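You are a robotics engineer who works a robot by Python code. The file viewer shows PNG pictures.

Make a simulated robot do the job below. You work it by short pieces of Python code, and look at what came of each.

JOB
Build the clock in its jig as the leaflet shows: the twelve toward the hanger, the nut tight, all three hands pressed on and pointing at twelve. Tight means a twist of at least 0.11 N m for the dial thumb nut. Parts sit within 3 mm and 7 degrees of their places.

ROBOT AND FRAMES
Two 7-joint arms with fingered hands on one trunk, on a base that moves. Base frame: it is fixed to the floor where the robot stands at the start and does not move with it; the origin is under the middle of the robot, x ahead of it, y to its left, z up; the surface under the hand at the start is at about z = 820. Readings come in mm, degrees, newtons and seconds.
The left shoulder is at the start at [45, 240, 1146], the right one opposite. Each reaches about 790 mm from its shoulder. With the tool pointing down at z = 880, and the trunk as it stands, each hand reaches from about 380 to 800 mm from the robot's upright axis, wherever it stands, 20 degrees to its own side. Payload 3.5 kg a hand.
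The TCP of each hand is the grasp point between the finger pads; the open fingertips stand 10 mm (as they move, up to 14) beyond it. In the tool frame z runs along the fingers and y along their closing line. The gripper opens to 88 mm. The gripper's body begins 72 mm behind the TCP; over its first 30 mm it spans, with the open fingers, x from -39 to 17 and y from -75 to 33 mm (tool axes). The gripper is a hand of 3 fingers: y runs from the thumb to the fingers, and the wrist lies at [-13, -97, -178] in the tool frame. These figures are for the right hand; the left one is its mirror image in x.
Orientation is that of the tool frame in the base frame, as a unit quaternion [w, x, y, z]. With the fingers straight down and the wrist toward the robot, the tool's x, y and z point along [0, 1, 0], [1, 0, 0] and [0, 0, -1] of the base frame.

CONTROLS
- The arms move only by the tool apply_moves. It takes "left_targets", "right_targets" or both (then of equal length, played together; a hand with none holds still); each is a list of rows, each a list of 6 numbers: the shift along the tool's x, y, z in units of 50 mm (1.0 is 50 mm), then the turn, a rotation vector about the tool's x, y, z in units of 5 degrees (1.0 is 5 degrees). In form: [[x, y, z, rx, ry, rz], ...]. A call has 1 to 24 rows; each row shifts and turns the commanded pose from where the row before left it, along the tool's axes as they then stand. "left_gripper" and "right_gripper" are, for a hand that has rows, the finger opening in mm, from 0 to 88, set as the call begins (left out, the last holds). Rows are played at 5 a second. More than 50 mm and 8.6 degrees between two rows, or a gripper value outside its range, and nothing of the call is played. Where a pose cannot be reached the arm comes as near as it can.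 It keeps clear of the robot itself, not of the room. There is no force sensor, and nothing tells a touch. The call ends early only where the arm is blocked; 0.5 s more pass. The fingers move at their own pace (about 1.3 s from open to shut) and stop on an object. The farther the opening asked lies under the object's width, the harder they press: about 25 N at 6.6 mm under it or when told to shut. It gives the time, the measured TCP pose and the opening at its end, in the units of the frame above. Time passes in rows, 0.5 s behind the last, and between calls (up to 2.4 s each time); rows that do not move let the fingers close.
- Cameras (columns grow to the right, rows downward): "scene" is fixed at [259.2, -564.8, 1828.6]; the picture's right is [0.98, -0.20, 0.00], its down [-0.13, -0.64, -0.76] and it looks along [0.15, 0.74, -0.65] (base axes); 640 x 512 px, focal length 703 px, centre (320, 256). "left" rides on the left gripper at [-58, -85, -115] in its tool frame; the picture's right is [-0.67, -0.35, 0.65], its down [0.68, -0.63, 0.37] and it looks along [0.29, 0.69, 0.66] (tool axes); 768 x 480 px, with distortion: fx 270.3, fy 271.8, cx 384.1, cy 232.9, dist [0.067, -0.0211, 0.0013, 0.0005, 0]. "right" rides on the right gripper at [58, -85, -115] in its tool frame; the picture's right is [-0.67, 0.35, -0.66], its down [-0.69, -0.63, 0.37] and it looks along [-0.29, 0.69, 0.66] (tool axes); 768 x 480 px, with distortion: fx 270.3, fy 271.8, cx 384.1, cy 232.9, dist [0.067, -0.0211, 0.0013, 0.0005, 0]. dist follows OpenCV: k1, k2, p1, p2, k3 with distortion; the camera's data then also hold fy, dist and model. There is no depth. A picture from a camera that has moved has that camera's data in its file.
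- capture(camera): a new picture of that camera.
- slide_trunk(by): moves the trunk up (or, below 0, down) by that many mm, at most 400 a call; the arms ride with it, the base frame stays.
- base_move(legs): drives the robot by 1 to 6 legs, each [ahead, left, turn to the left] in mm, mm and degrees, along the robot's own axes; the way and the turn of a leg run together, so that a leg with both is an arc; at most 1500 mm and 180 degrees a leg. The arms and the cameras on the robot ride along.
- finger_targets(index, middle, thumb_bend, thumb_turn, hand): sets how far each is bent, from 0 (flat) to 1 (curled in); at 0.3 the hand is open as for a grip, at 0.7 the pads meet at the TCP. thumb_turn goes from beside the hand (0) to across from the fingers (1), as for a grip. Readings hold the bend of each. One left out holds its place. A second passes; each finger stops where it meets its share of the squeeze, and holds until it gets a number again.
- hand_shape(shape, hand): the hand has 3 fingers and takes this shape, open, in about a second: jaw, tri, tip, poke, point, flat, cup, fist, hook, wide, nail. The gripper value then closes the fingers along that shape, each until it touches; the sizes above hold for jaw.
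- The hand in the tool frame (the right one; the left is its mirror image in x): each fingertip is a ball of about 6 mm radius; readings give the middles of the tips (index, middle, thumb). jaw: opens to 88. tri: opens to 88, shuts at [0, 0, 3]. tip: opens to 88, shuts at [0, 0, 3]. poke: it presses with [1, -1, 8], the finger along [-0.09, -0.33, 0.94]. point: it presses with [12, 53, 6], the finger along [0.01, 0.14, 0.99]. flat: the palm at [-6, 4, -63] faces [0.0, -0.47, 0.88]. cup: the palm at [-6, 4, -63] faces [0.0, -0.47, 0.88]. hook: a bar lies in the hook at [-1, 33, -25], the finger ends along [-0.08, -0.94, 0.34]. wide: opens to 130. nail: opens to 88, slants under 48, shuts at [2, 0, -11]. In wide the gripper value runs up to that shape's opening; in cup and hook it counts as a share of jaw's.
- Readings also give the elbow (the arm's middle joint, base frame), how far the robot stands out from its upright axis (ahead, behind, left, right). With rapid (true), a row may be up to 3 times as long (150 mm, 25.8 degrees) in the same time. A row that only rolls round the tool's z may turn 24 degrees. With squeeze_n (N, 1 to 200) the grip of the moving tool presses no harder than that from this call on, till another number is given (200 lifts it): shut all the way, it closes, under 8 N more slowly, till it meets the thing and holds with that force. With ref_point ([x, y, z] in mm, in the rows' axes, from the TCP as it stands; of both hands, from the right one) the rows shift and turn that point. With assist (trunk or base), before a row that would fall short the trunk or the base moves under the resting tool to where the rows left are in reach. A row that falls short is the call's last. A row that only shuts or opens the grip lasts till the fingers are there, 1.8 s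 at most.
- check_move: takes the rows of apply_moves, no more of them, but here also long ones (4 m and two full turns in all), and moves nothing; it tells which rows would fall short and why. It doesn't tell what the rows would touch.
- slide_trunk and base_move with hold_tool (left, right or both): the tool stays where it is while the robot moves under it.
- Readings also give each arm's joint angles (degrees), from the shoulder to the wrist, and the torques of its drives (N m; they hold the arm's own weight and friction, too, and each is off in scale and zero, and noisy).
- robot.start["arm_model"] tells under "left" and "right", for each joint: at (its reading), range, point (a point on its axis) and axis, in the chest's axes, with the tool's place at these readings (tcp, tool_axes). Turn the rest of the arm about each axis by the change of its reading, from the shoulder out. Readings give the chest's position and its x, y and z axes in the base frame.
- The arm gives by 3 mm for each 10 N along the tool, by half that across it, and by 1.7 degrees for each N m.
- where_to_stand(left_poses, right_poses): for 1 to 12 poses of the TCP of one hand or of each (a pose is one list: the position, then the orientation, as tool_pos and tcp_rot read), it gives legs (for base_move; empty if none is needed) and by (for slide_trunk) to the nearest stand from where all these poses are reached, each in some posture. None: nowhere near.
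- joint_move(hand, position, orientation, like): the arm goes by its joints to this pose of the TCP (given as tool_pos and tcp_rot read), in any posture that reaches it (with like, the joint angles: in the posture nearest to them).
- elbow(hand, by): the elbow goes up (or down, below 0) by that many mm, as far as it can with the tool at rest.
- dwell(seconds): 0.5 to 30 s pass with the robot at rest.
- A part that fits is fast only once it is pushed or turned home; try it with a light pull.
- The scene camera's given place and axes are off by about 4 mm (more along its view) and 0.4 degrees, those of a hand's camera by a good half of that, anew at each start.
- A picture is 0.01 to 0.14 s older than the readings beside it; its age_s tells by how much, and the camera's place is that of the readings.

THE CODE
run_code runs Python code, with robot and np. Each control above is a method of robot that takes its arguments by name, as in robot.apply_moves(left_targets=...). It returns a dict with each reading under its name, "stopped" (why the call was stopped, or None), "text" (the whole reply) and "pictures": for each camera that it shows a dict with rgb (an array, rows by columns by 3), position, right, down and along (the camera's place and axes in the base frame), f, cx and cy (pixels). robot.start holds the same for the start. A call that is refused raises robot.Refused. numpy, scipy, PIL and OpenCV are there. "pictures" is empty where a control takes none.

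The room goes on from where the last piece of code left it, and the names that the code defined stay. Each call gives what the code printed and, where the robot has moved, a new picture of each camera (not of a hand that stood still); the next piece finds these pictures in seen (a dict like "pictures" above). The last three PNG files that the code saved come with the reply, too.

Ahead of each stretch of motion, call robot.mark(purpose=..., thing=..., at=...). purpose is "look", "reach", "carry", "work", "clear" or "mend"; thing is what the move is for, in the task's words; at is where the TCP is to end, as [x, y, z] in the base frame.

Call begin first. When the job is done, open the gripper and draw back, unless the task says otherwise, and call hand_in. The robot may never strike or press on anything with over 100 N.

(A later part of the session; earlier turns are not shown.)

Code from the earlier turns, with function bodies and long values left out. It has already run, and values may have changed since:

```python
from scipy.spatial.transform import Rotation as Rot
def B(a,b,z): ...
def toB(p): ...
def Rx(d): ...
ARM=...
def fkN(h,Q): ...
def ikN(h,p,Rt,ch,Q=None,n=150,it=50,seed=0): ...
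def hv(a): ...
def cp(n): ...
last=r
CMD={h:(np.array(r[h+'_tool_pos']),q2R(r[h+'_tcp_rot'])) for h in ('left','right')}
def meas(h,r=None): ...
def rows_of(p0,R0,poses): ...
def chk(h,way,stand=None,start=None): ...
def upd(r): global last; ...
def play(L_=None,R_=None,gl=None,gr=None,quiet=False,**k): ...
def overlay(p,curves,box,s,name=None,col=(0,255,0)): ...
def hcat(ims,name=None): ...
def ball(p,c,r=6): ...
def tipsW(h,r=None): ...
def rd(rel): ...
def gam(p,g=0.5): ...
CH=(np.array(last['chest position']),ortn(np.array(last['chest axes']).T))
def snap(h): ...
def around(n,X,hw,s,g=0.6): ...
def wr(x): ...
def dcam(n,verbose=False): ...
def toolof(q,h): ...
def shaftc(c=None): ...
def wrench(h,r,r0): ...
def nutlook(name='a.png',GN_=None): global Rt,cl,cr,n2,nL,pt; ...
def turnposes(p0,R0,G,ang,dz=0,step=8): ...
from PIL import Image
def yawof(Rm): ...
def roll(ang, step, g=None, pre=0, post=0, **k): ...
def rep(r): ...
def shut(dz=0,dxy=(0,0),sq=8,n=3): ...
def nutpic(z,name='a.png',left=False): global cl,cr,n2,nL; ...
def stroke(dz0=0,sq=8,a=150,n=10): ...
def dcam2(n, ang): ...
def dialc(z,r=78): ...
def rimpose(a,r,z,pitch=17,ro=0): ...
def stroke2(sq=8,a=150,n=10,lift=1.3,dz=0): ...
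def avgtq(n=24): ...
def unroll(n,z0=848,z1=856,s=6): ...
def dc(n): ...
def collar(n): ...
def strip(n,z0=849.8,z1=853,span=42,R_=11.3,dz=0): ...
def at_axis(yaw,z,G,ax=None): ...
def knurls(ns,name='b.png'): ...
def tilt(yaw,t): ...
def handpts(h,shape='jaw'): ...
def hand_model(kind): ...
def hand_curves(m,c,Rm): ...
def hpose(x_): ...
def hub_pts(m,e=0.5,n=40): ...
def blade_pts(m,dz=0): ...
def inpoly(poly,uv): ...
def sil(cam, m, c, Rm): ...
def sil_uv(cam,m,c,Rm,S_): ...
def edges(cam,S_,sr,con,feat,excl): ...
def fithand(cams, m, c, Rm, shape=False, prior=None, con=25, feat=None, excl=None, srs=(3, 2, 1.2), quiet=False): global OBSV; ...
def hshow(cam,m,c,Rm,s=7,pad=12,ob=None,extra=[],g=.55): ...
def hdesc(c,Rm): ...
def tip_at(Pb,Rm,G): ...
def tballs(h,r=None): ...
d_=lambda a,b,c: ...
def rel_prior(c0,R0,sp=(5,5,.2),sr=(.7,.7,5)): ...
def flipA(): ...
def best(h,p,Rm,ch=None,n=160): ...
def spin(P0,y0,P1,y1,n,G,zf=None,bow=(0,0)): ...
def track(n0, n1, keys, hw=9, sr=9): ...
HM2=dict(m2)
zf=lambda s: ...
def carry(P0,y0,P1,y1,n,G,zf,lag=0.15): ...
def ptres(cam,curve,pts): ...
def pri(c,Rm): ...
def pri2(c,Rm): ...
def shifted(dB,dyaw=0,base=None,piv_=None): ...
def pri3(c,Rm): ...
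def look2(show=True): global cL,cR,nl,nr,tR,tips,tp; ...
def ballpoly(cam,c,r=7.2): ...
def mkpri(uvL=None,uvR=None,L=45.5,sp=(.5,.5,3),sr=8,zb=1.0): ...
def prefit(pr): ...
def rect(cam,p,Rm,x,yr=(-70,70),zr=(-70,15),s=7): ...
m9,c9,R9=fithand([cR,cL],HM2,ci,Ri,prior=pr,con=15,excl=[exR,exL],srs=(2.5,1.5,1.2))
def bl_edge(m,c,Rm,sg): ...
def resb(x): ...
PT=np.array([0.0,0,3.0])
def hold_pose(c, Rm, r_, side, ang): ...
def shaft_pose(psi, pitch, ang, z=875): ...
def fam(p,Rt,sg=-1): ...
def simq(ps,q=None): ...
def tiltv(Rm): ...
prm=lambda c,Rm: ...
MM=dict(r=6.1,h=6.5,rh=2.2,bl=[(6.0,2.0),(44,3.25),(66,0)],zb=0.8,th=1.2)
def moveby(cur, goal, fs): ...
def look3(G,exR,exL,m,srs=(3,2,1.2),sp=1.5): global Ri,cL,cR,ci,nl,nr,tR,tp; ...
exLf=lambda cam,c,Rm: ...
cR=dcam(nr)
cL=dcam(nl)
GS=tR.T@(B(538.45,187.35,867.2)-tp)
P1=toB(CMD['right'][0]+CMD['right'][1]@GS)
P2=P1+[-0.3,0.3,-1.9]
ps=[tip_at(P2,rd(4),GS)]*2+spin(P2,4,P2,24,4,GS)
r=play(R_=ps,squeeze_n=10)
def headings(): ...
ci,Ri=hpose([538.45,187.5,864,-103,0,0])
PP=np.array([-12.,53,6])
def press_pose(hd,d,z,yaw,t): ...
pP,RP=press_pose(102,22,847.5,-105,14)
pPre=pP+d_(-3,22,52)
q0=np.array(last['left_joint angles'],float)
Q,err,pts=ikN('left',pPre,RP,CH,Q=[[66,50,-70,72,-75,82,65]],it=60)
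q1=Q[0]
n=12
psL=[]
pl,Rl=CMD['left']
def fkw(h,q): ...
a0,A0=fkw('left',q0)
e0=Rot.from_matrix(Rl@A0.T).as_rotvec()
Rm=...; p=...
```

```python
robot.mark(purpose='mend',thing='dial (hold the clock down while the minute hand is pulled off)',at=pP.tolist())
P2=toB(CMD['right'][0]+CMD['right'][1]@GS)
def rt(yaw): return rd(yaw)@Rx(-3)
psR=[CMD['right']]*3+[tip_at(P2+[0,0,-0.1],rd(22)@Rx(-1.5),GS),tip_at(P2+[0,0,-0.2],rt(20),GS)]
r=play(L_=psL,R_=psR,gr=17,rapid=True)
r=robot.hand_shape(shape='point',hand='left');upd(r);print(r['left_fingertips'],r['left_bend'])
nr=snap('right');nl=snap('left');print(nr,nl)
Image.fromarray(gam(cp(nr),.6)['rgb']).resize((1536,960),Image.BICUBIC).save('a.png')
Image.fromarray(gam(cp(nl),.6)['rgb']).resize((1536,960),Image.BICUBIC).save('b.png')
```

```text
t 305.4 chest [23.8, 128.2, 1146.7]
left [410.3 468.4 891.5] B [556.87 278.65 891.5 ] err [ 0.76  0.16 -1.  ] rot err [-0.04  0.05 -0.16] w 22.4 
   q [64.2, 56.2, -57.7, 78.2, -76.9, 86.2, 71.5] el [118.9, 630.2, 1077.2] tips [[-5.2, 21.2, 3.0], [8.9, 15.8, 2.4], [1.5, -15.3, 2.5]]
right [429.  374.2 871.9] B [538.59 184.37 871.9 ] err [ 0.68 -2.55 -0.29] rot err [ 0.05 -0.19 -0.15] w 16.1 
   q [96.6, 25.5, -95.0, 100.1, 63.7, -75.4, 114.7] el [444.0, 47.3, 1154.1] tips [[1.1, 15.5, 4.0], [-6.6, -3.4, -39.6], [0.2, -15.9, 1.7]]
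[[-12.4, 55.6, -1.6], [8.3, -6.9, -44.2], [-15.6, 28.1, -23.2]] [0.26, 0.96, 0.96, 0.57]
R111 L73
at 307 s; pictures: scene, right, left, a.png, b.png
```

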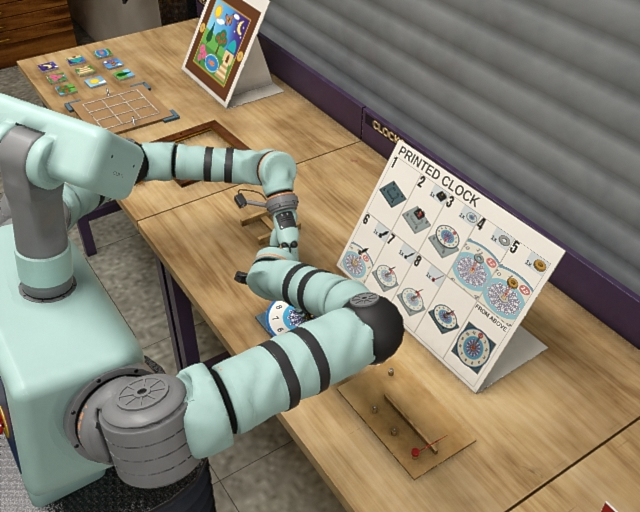

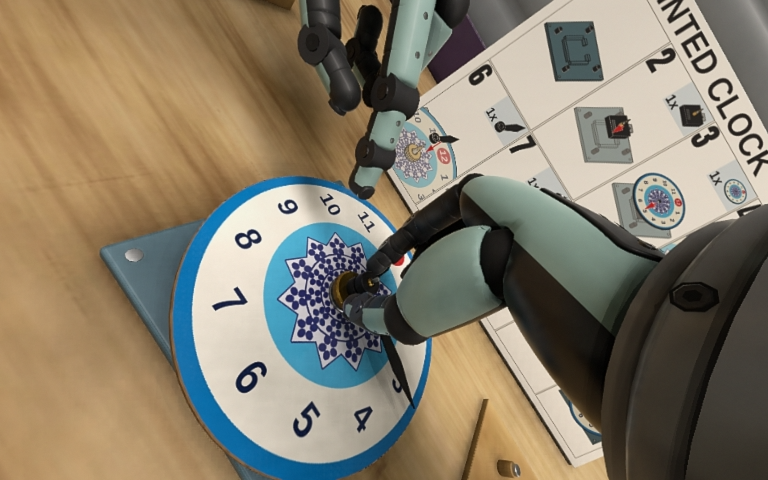

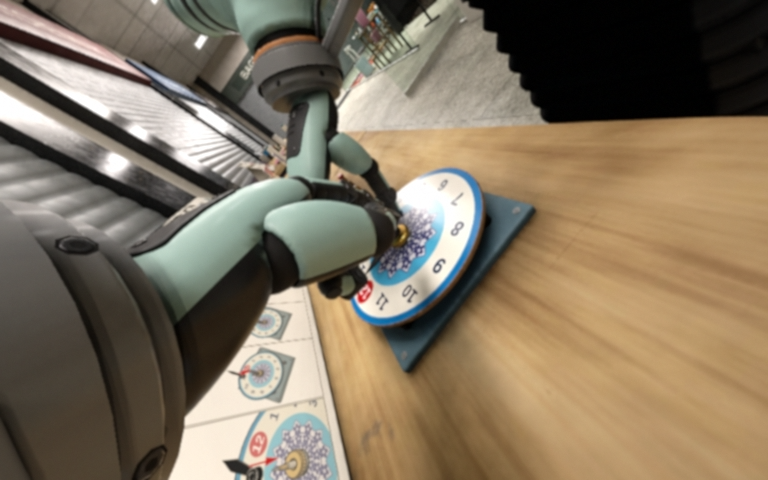

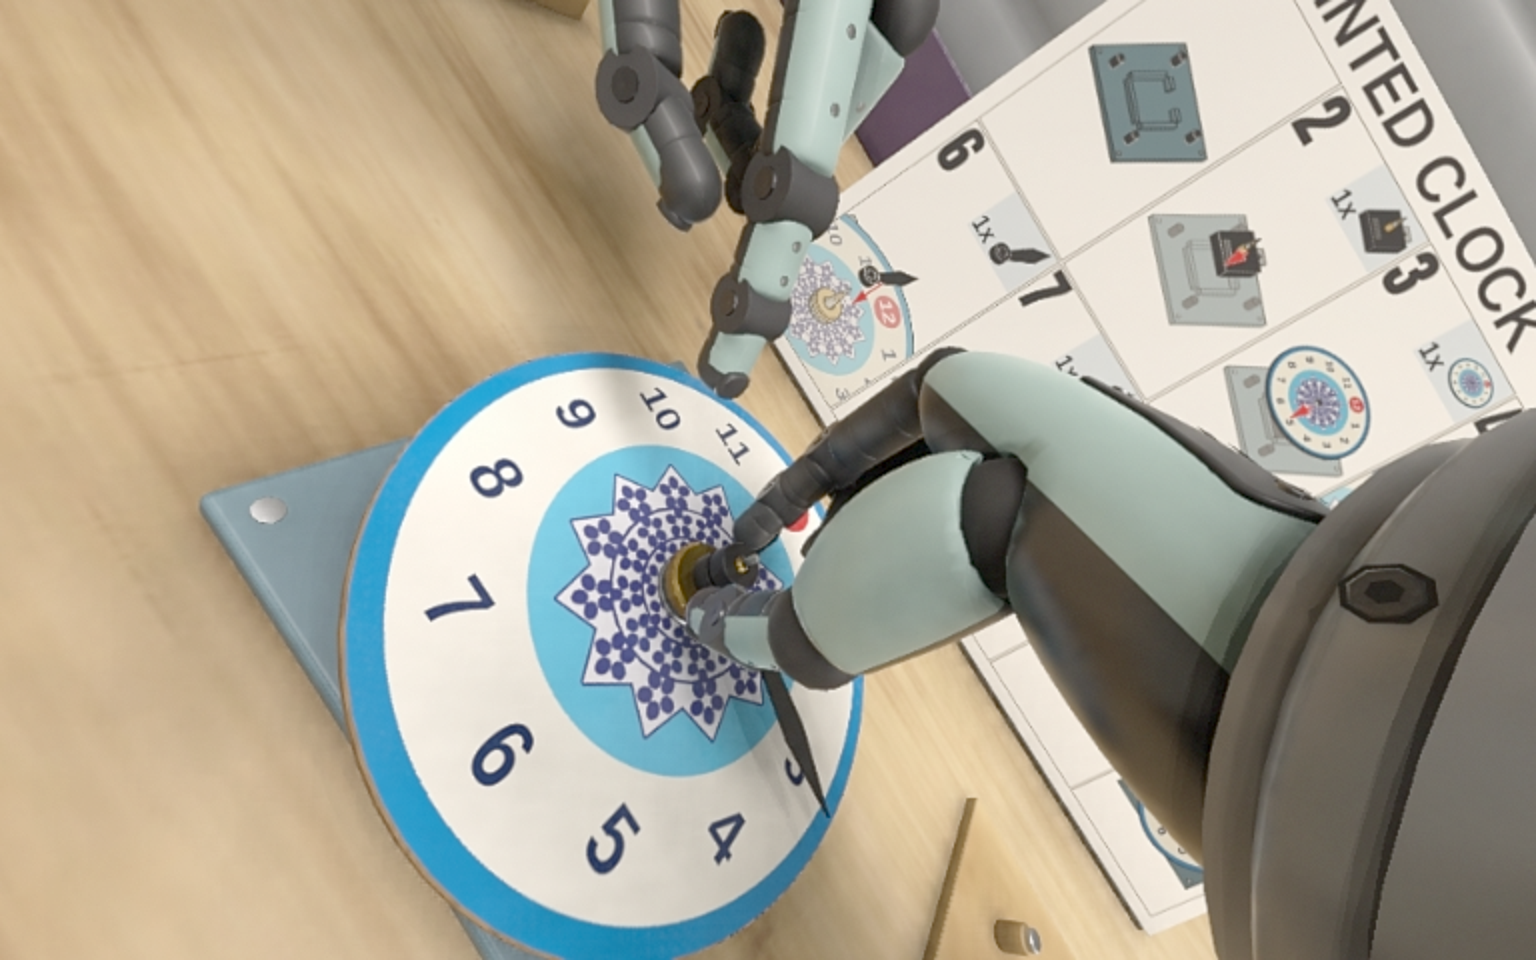

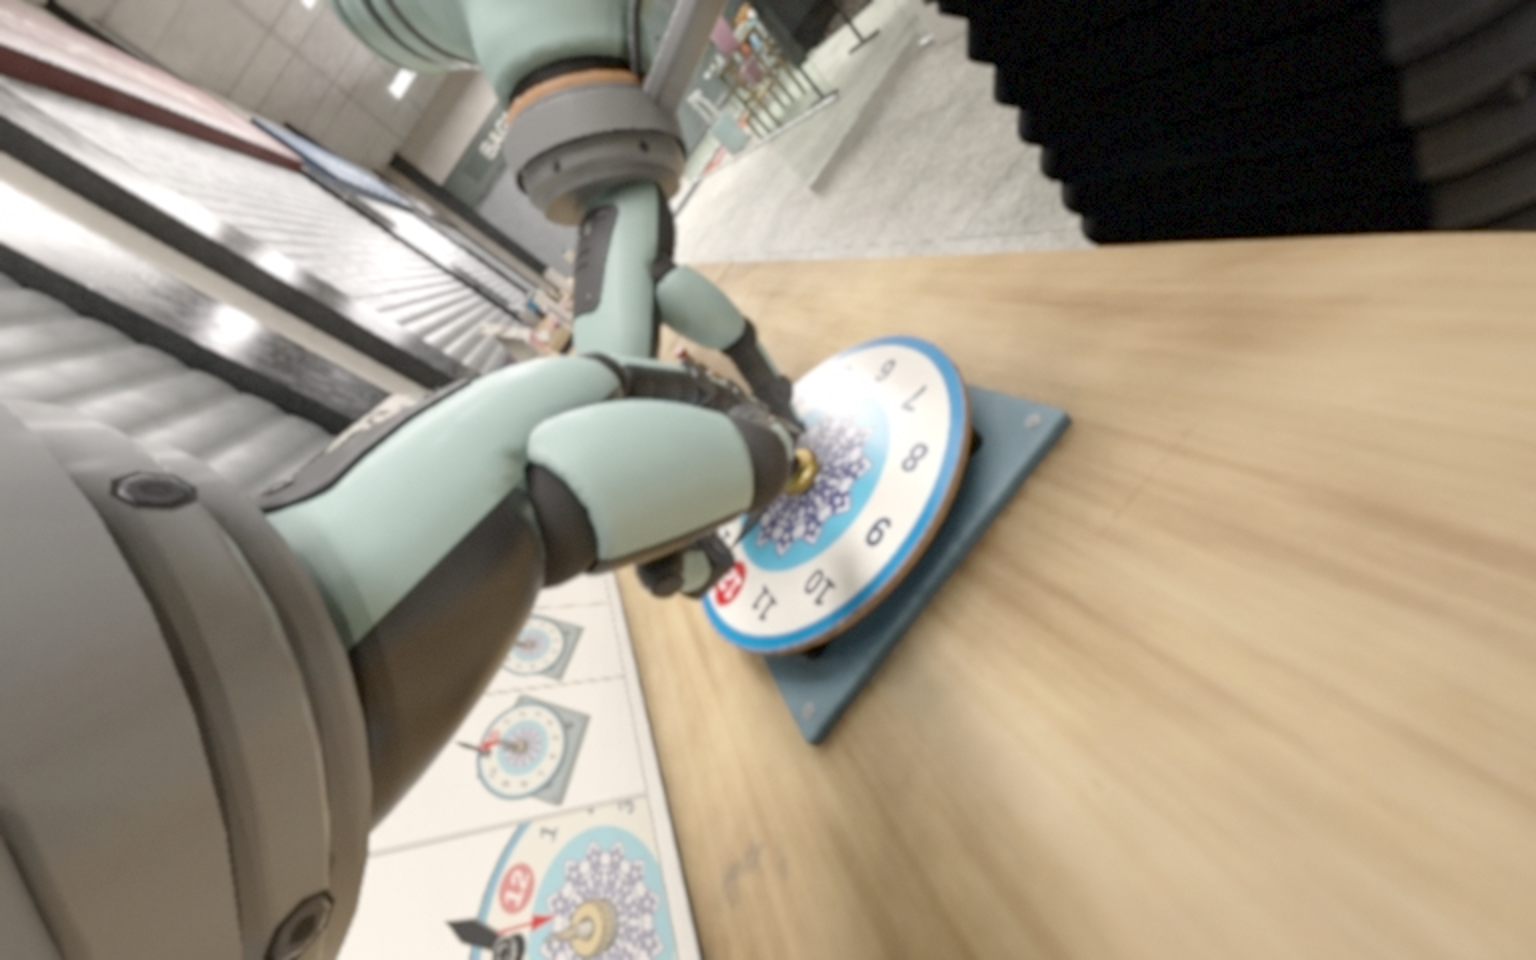

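```python
r0=last
pP,RP=press_pose(102,23,848.5,-105,14)
pl,Rl=CMD['left']
ps=[(pP+d_(-2.2,17,42),RP),(pP+d_(-1,8,27),RP),(pP+d_(0,2,13),RP),(pP+d_(0,0,4),RP),(pP+d_(0,0,-0.5),RP),(pP+d_(0,0,-4),RP),(pP+d_(0,0,-7),RP)]
r=play(L_=ps)
print(wrench('left',r,r0),'tip',toB(tipsW('left')[0]))
nr=snap('right');nl=snap('left');print(nr,nl)
cR=dcam(nr);tp,tR=toolof(cR,'right');tips=np.array(last['right_fingertips'])@tR.T+tp;print('PT',toB(tp+tR@PT),[toB(t) for t in tips[[0,2]]])
ci,Ri=hpose([538.45,187.5,864,-103,0,0])
Image.fromarray(overlay(gam(cR,.55),hand_curves(MM,ci,Ri)+[ball(cR,tips[0]),ball(cR,tips[2])],(290,170,450,340),7)).save('a.png')
```

```text
t 308.9 chest [23.2, 128.3, 1147.5]
left [420.9 448.9 836.6] B [559.31 256.59 836.6 ] err [ 0.83 -0.93  2.1 ] rot err [-0.61 -0.11 -0.26] w 0.3 
   q [61.7, 49.3, -59.7, 72.0, -77.8, 82.5, 68.4] el [133.8, 609.1, 1046.7] tips [[-11.2, 55.2, -0.5], [7.0, -5.3, -48.2], [-15.4, 26.1, -22.2]]
[0.34 2.38 8.13] tip [534.47 208.13 851.01]
R112 L74
R112 dial seen at [539.04 186.12 846.97] twelve 1.53 tilt [-0.04  0.17] n 8 rms 0.04
PT [538.42 188.26 867.35] [array([552.76, 194.34, 867.2 ]), array([523.28, 183.27, 867.79])]
at 309 s; pictures: scene, left, a.png
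```

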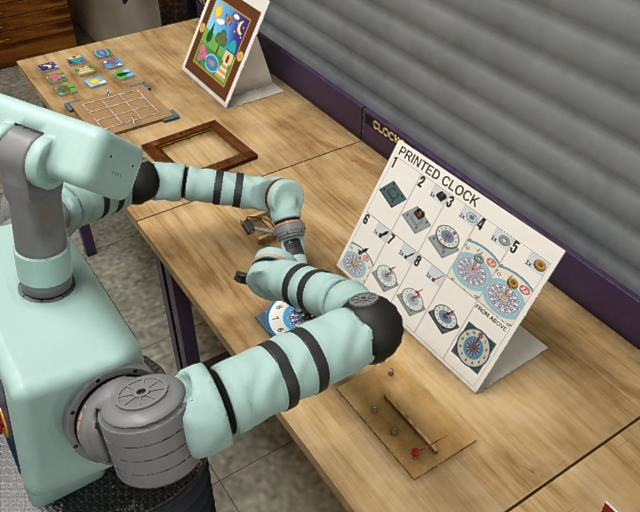

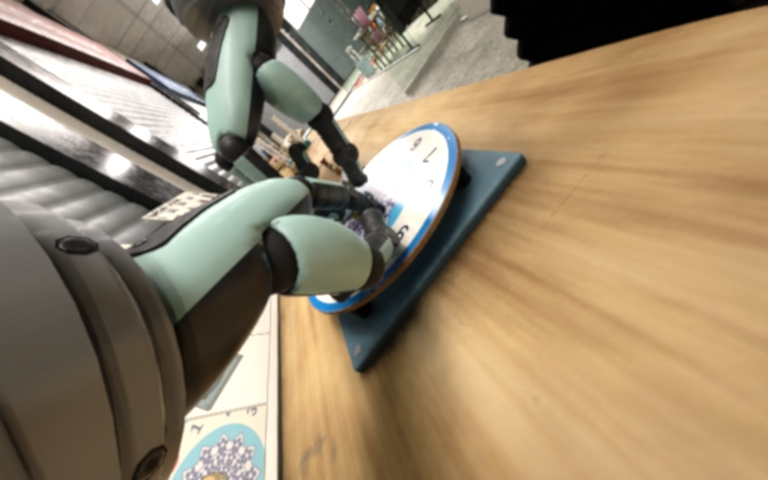

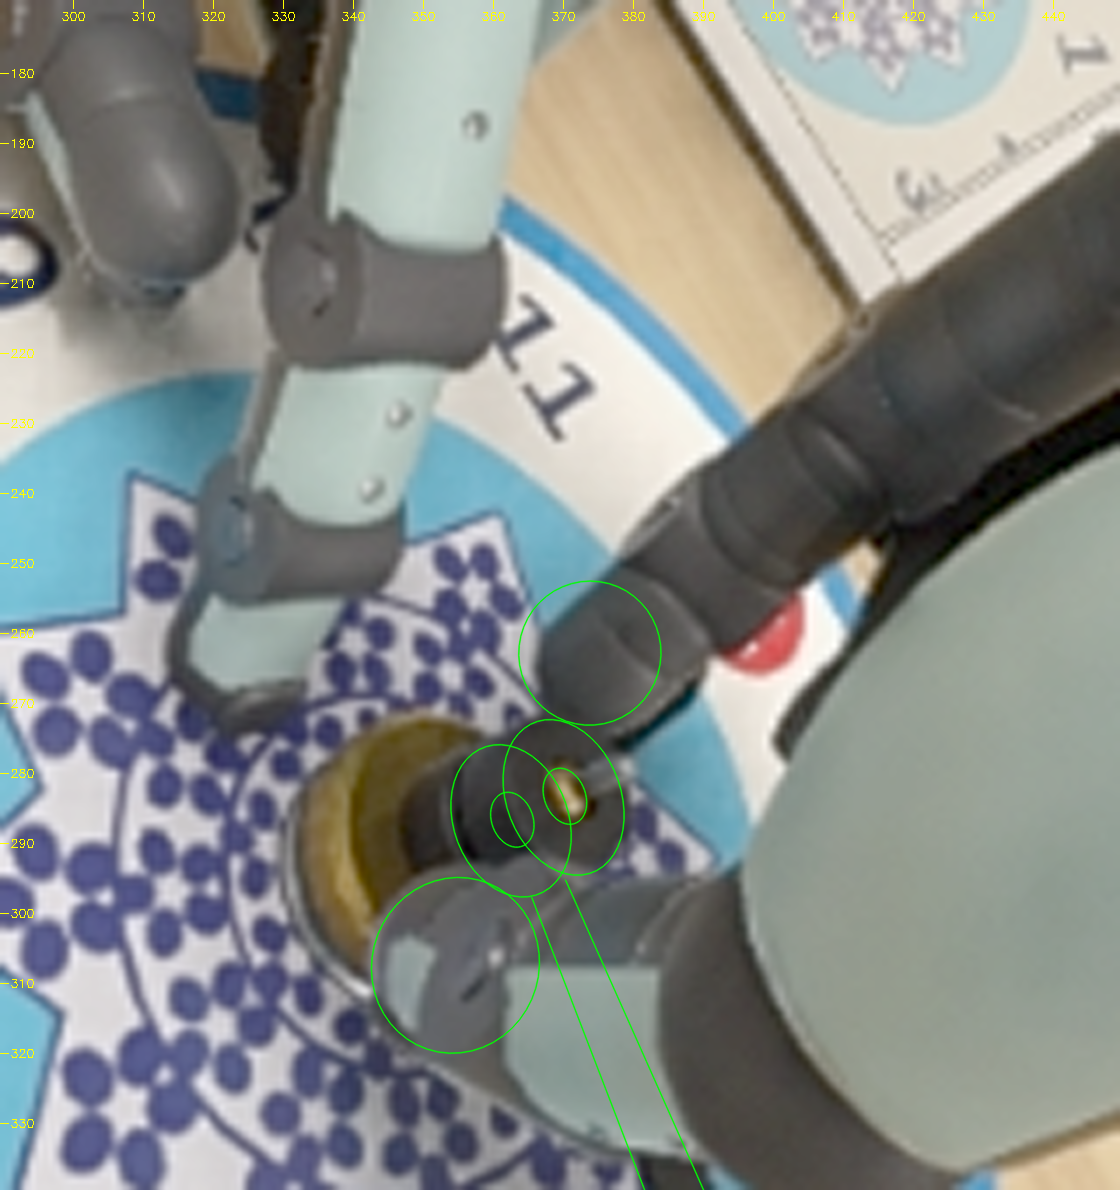

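```python
pl,Rl=CMD['left'];pc,Rc=CMD['right']
psL=[(pl+d_(0,0,-2.5),Rl),(pl+d_(0,0,-5),Rl)]
r=play(L_=psL,R_=[(pc+d_(0.3,-0.8,0.2),Rc)]*2,quiet=True)
r=play(R_=[CMD['right']]*2,gr=0,squeeze_n=16)
print('left',wrench('left',r,r0),'tip',toB(tipsW('left')[0]),toB(meas('left')[0]-CMD['left'][0]))
r1=r
nr=snap('right');print(nr)
cR=dcam(nr);tp,tR=toolof(cR,'right');tips=np.array(last['right_fingertips'])@tR.T+tp;print('PT',toB(tp+tR@PT),[toB(t) for t in tips[[0,2]]])
Image.fromarray(overlay(gam(cR,.55),hand_curves(MM,ci,Ri)+[ball(cR,tips[0]),ball(cR,tips[2])],(300,220,430,340),9)).save('a.png')
```

```text
t 311.3 chest [23.0, 127.6, 1148.0]
right [429.7 372.7 871. ] B [538.67 182.71 871.  ] err [ 0.8  -3.42 -1.39] rot err [-0.01 -0.04 -0.1 ] w 7.0 
   q [96.5, 25.7, -95.1, 100.0, 63.7, -75.1, 114.3] el [450.0, 42.5, 1152.1] tips [[0.9, 7.5, 2.6], [-6.3, -3.6, -46.9], [-2.5, -9.0, 2.0]]
left [-1.91  0.11 18.26] tip [534.35 210.39 851.42] [ 0.4  -1.49  6.6 ]
R113
R113 dial seen at [538.15 185.27 848.38] twelve 1.31 tilt [-0.34  0.25] n 10 rms 0.09
PT [539.74 185.39 867.63] [array([546.5 , 188.67, 868.42]), array([532.01, 180.07, 868.15])]
at 311 s; pictures: scene, right, a.png
```

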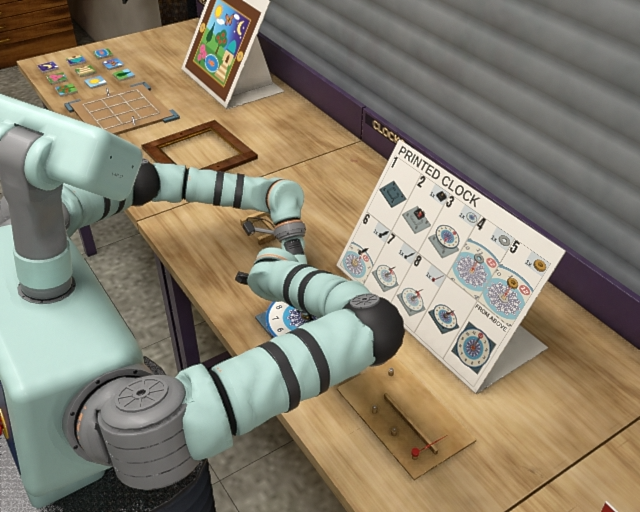

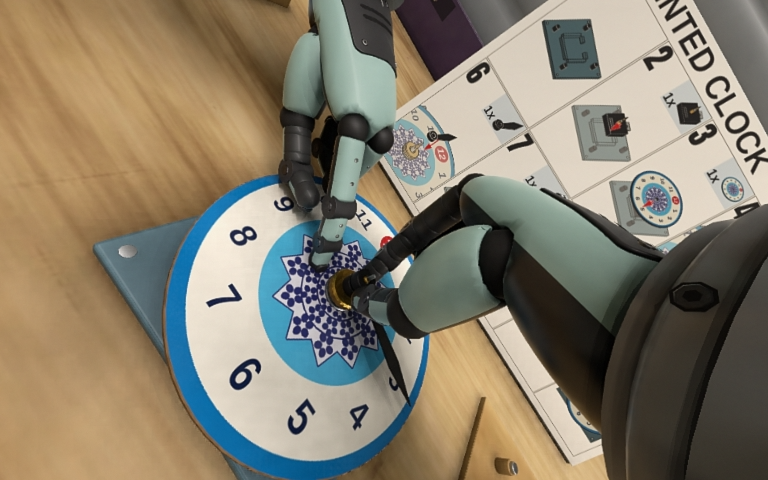

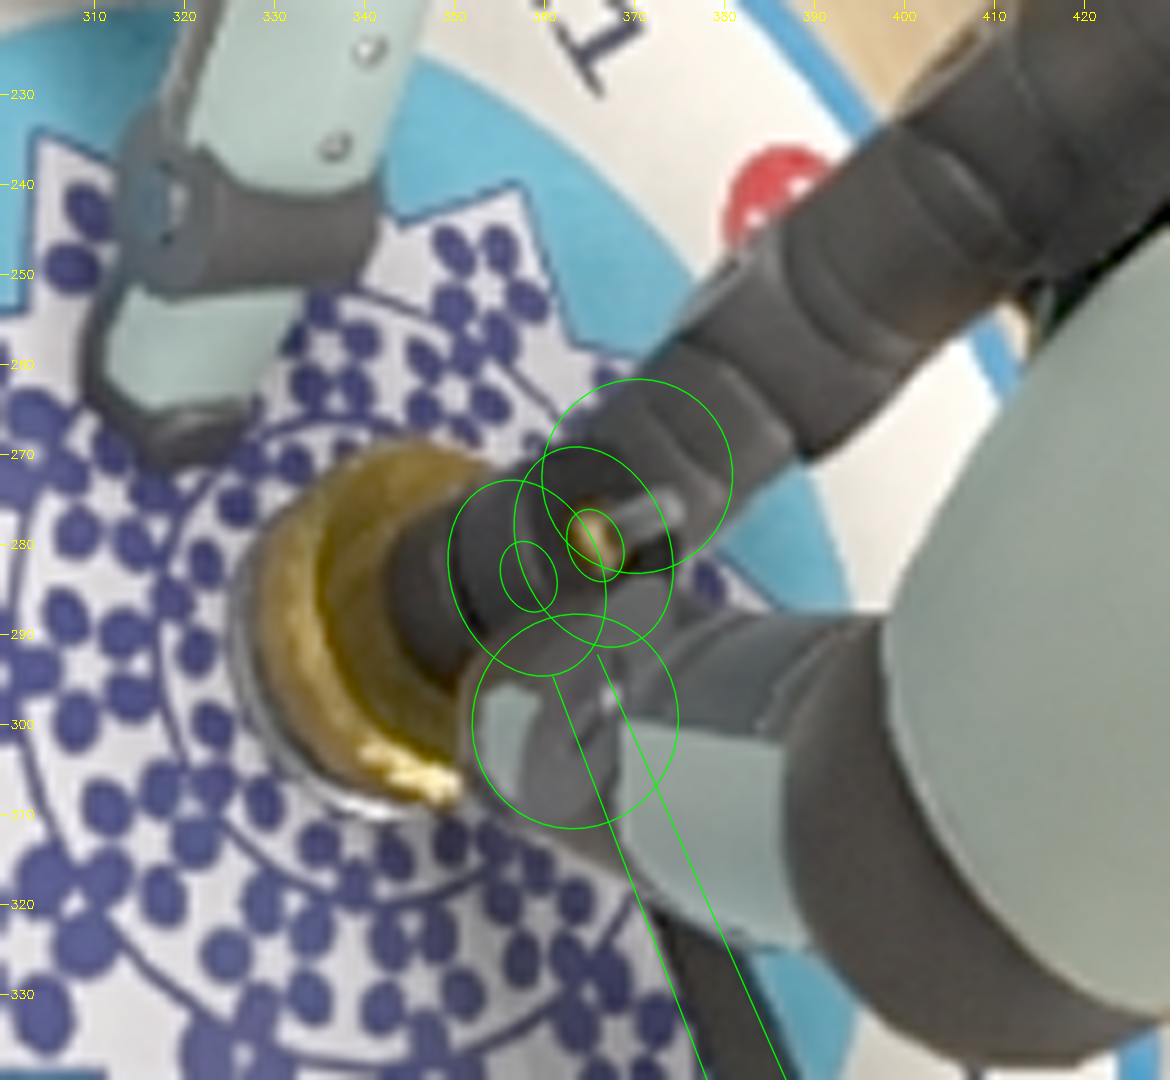

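```python
import inspect
nr=snap('right');nl=snap('left');ns=None
cR=dcam(nr);tp,tR=toolof(cR,'right');tips=np.array(last['right_fingertips'])@tR.T+tp
print(nr,nl,'PT',toB(tp+tR@PT),'idx',toB(tips[0]),'thumb',toB(tips[2]))
Image.fromarray(gam(cp(nr),0.7)['rgb']).resize((1536,960)).save('a.png')
Image.fromarray(around(nr,B(538.5,187.5,866),70,8,0.6)).save('b.png')
Image.fromarray(gam(cp(nl),0.7)['rgb']).resize((1536,960)).save('c.png')
```

```text
R114 dial seen at [538.14 185.27 848.38] twelve 1.31 tilt [-0.33  0.24] n 10 rms 0.09
R114 L75 PT [539.74 185.39 867.62] idx [546.51 188.68 868.41] thumb [532.01 180.07 868.14]
at 311 s; pictures: a.png, b.png, c.png
```

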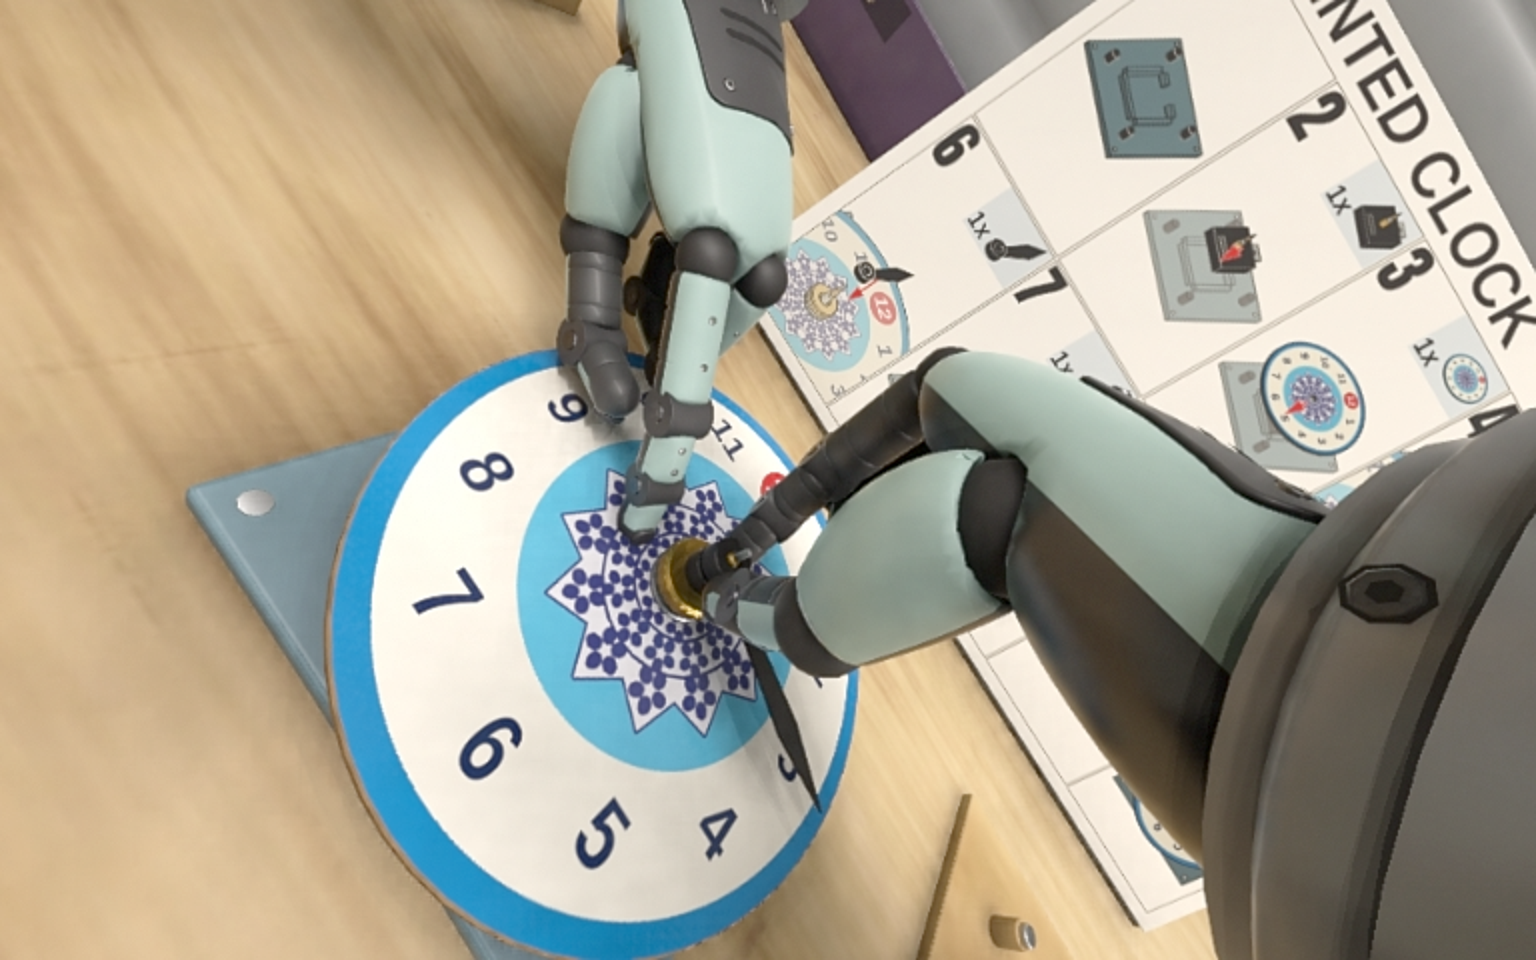

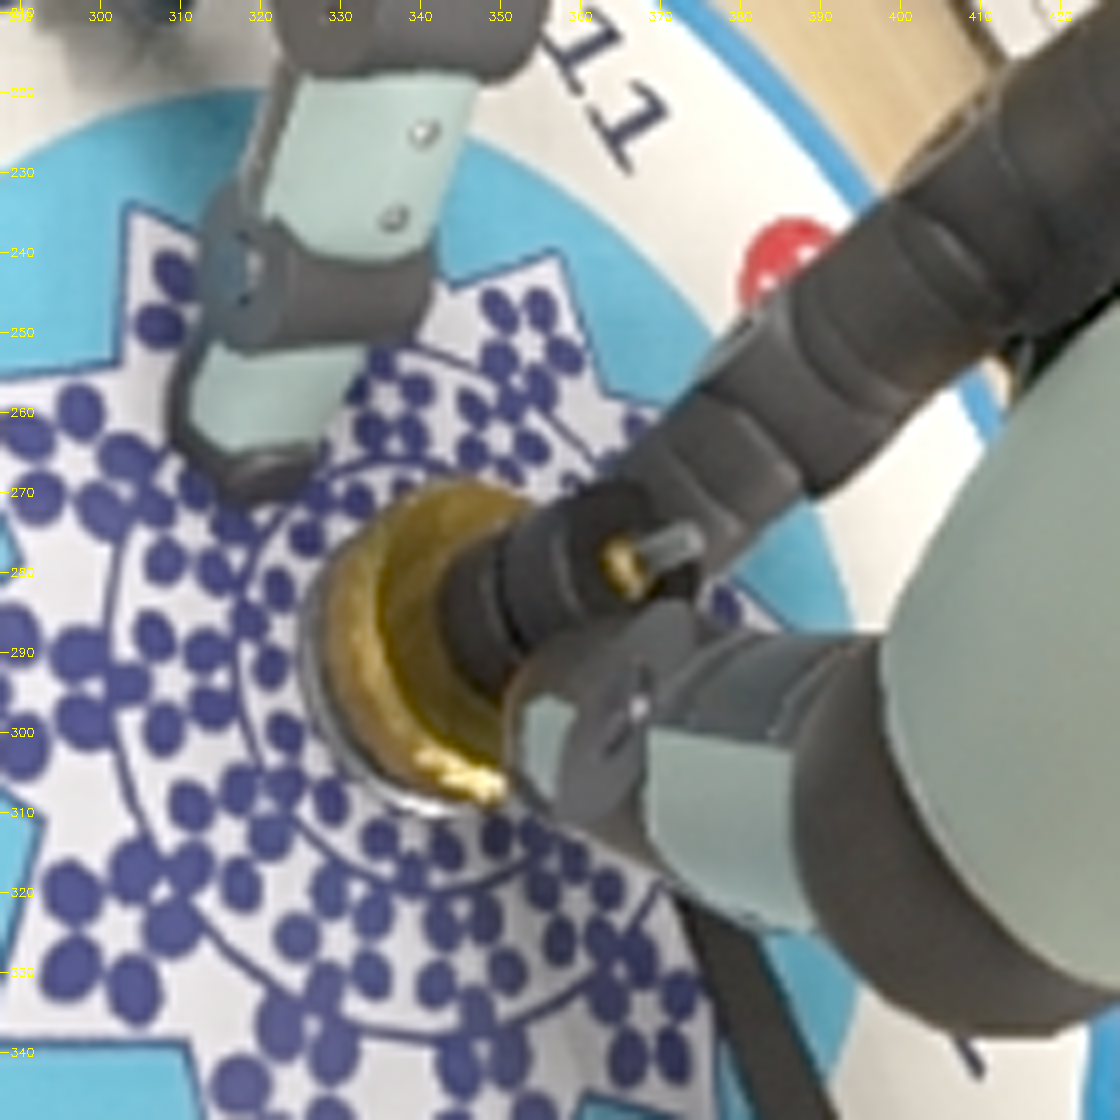

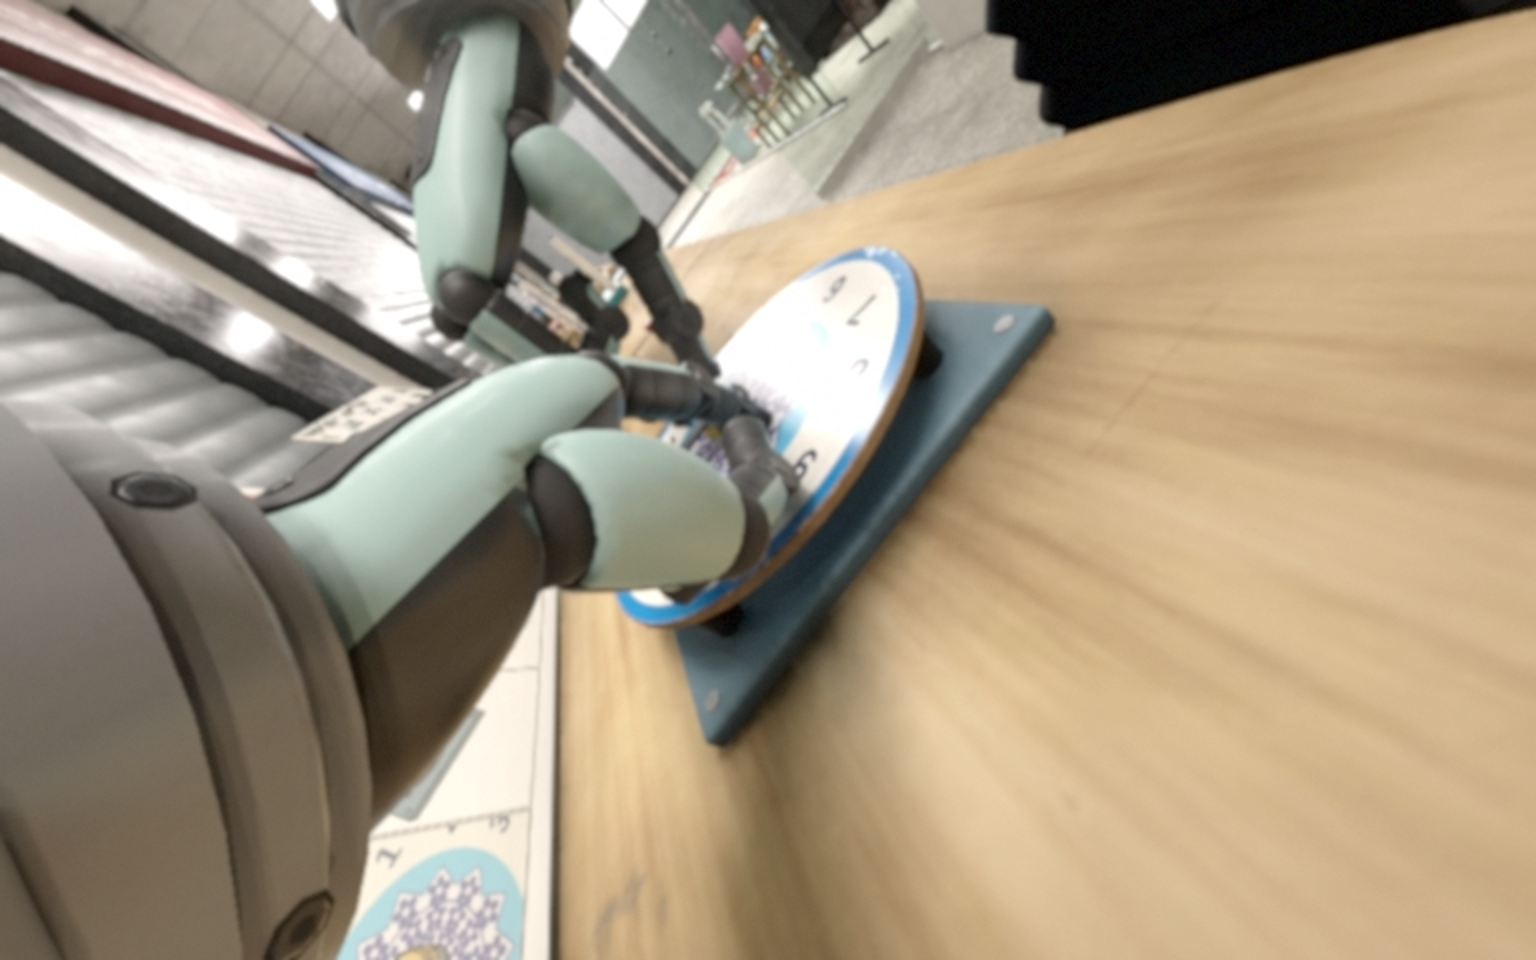

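```python
print(toB(CMD['right'][0]),yawof(CMD['right'][1]))
robot.mark(purpose='mend',thing='minute hand',at=list(CMD['right'][0]))
pc,Rc=CMD['right']
play(R_=[(pc+Rc[:,0]*0.3,Rc),(pc+Rc[:,0]*0.6,Rc)],gr=17,squeeze_n=14)
def lookR():
    global nr,cR,tp,tR,tips
    nr=snap('right');cR=dcam(nr);tp,tR=toolof(cR,'right');tips=np.array(last['right_fingertips'])@tR.T+tp
    S=B(538.45,187.5,toB(tp+tR@PT)[2])
    print(nr,'PT',toB(tp+tR@PT),'idx',toB(tips[0]),'thumb',toB(tips[2]),'shaft in tool',tR.T@(S-tp),'cmd-true',toB(CMD['right'][0]-tp),'yaw %.1f'%yawof(tR),'w',last['right_gripper_width'],last['right_fingertips'])
lookR()
Image.fromarray(overlay(gam(cR,0.6),shaftc((538.45,187.5))+[ball(cR,tips[0]),ball(cR,tips[2])],(300,230,420,340),8)).save('b.png')
```

```text
[539.22 186.18 872.39] 20.0
t 313.7 chest [23.1, 125.6, 1147.6]
right [428.3 374.3 870.7] B [537.98 184.72 870.7 ] err [-0.19 -2.26 -1.69] rot err [ 0.05 -0.19 -0.15] w 14.5 
   q [96.4, 25.4, -95.0, 99.5, 63.6, -74.9, 114.2] el [446.6, 43.4, 1154.7] tips [[-0.4, 14.3, 4.2], [-7.1, -2.7, -40.4], [-0.9, -15.4, 2.5]]
R115 dial seen at [538.37 187.13 848.41] twelve 1.48 tilt [-0.09  0.16] n 8 rms 0.06
R115 PT [539.16 187.08 867.08] idx [552.85 191.37 866.67] thumb [524.89 181.22 866.73] shaft in tool [ 0.63 -0.54  2.97] cmd-true [ 0.   -0.27  2.31] yaw 19.0 w 14.5 [[-0.4, 14.3, 4.2], [-7.1, -2.7, -40.4], [-0.9, -15.4, 2.5]]
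at 314 s; pictures: scene, right, left, b.png
```

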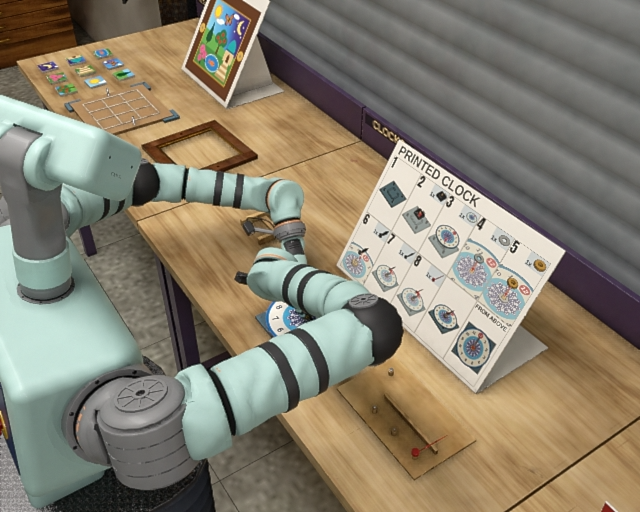

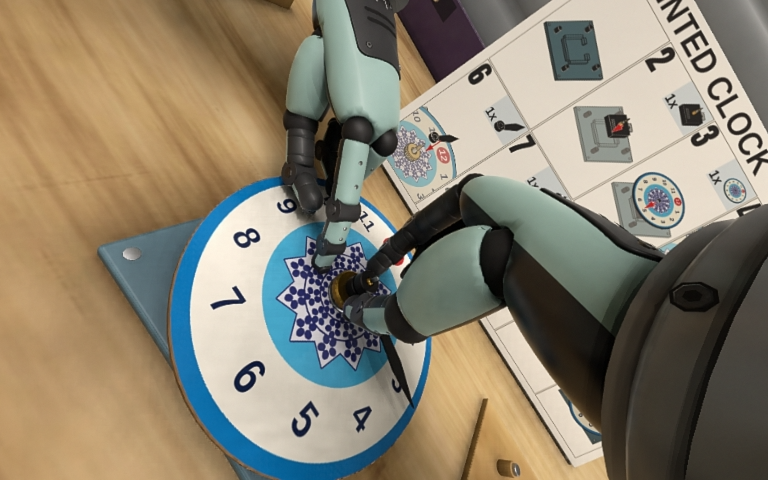

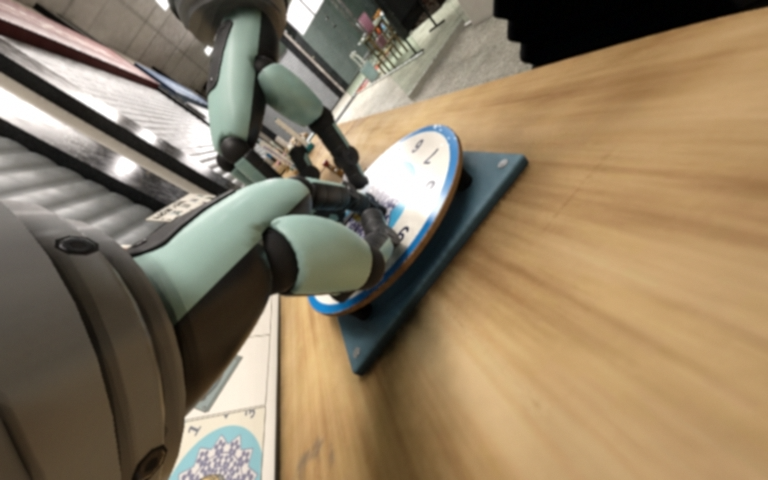

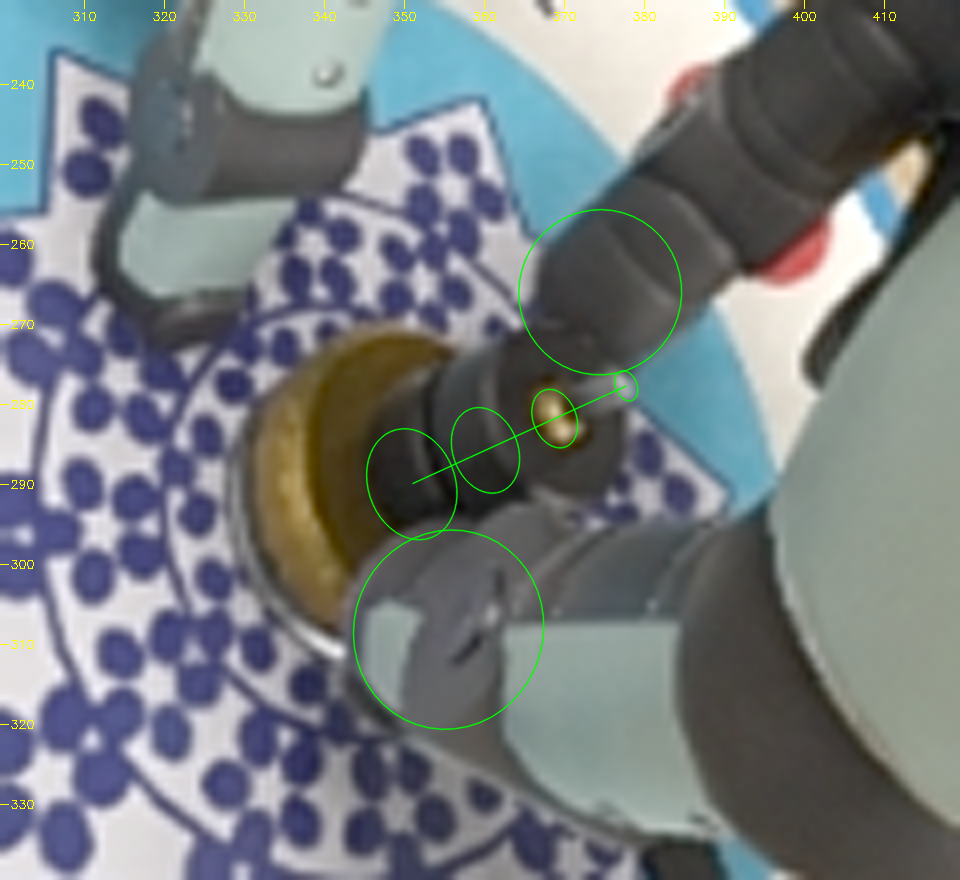

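```python
pc,Rc=CMD['right']
play(R_=[(pc+Rc[:,0]*1.0,Rc)])
lookR()
r2=last
print('left F',wrench('left',last,r0))
```

```text
t 314.1 chest [23.1, 125.9, 1147.6]
right [428.2 374.6 870.7] B [538.   185.04 870.7 ] err [ 0.38 -2.7  -1.69] rot err [ 0.05 -0.19 -0.15] w 14.5 
   q [96.4, 25.4, -95.0, 99.5, 63.6, -74.9, 114.1] el [446.6, 43.4, 1154.7] tips [[-0.4, 14.3, 4.2], [-6.9, -2.6, -39.0], [-0.9, -15.4, 2.5]]
R116 dial seen at [538.23 186.88 848.46] twelve 1.42 tilt [-0.28  0.19] n 9 rms 0.09
R116 PT [539.43 187.74 867.01] idx [553.11 192.05 866.56] thumb [525.16 181.86 866.71] shaft in tool [ 0.09 -1.    2.95] cmd-true [-0.62  0.01  2.38] yaw 19.1 w 14.5 [[-0.4, 14.3, 4.2], [-6.9, -2.6, -39.0], [-0.9, -15.4, 2.5]]
left F [-2.59 -1.29 19.19]
at 314 s; pictures: scene, left
```

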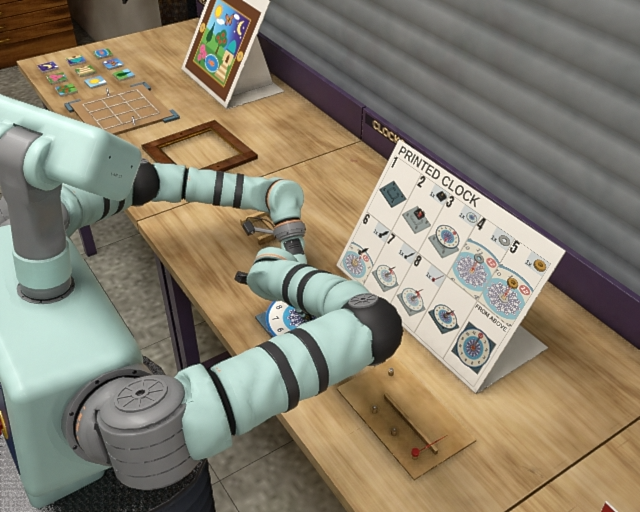

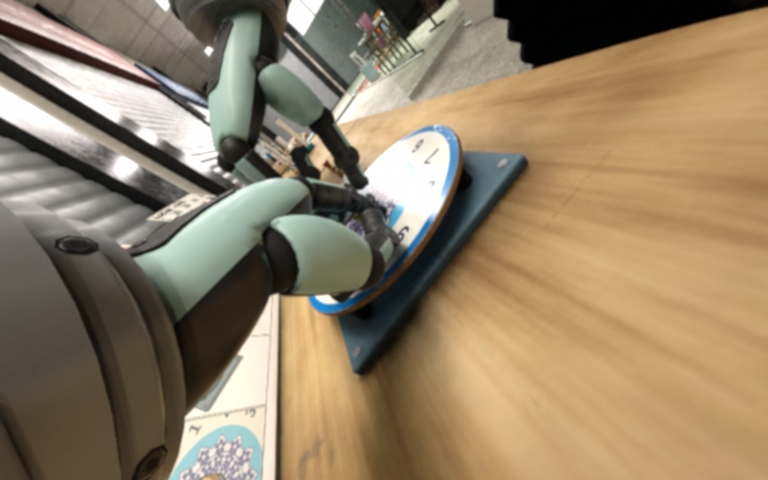

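```python
pc,Rc=CMD['right'];pc=pc+Rc[:,0]*0.55
play(R_=[(pc,Rc)],quiet=True)
r2=last
robot.mark(purpose='mend',thing='minute hand',at=list(pc+[0,0,7]))
play(R_=[(pc,Rc)]+[(pc+[0,0,z],Rc) for z in (1.5,3.5,5.5,7)],gr=0,squeeze_n=14)
lookR()
print('right F',wrench('right',last,r2),'left F',wrench('left',last,r0))
Image.fromarray(overlay(gam(cR,0.6),shaftc((538.45,187.5)),(300,230,420,340),8)).save('b.png')
```

```text
t 316.7 chest [20.6, 128.3, 1148.2]
right [425.  377.4 878.4] B [536.09 188.84 878.4 ] err [-2.45 -0.31 -0.99] rot err [ 0.09 -0.09  0.11] w 4.3 
   q [97.2, 25.4, -94.4, 100.0, 64.8, -75.5, 114.2] el [447.4, 42.6, 1158.6] tips [[5.6, 1.9, 2.0], [-6.0, -2.3, -47.8], [2.6, -4.4, 0.5]]
R117 dial seen at [538.43 184.26 847.68] twelve 1.21 tilt [-0.17  0.2 ] n 13 rms 0.08
R117 PT [535.88 192.49 875.33] idx [535.76 198.38 876.45] thumb [530.75 193.43 877.61] shaft in tool [-5.56  0.76  3.01] cmd-true [ 2.74 -4.22  1.06] yaw 19.4 w 4.3 [[5.6, 1.9, 2.0], [-6.0, -2.3, -47.8], [2.6, -4.4, 0.5]]
right F [-5.49  4.81  0.81] left F [-1.57 -2.67 18.58]
at 317 s; pictures: scene, right, b.png
```

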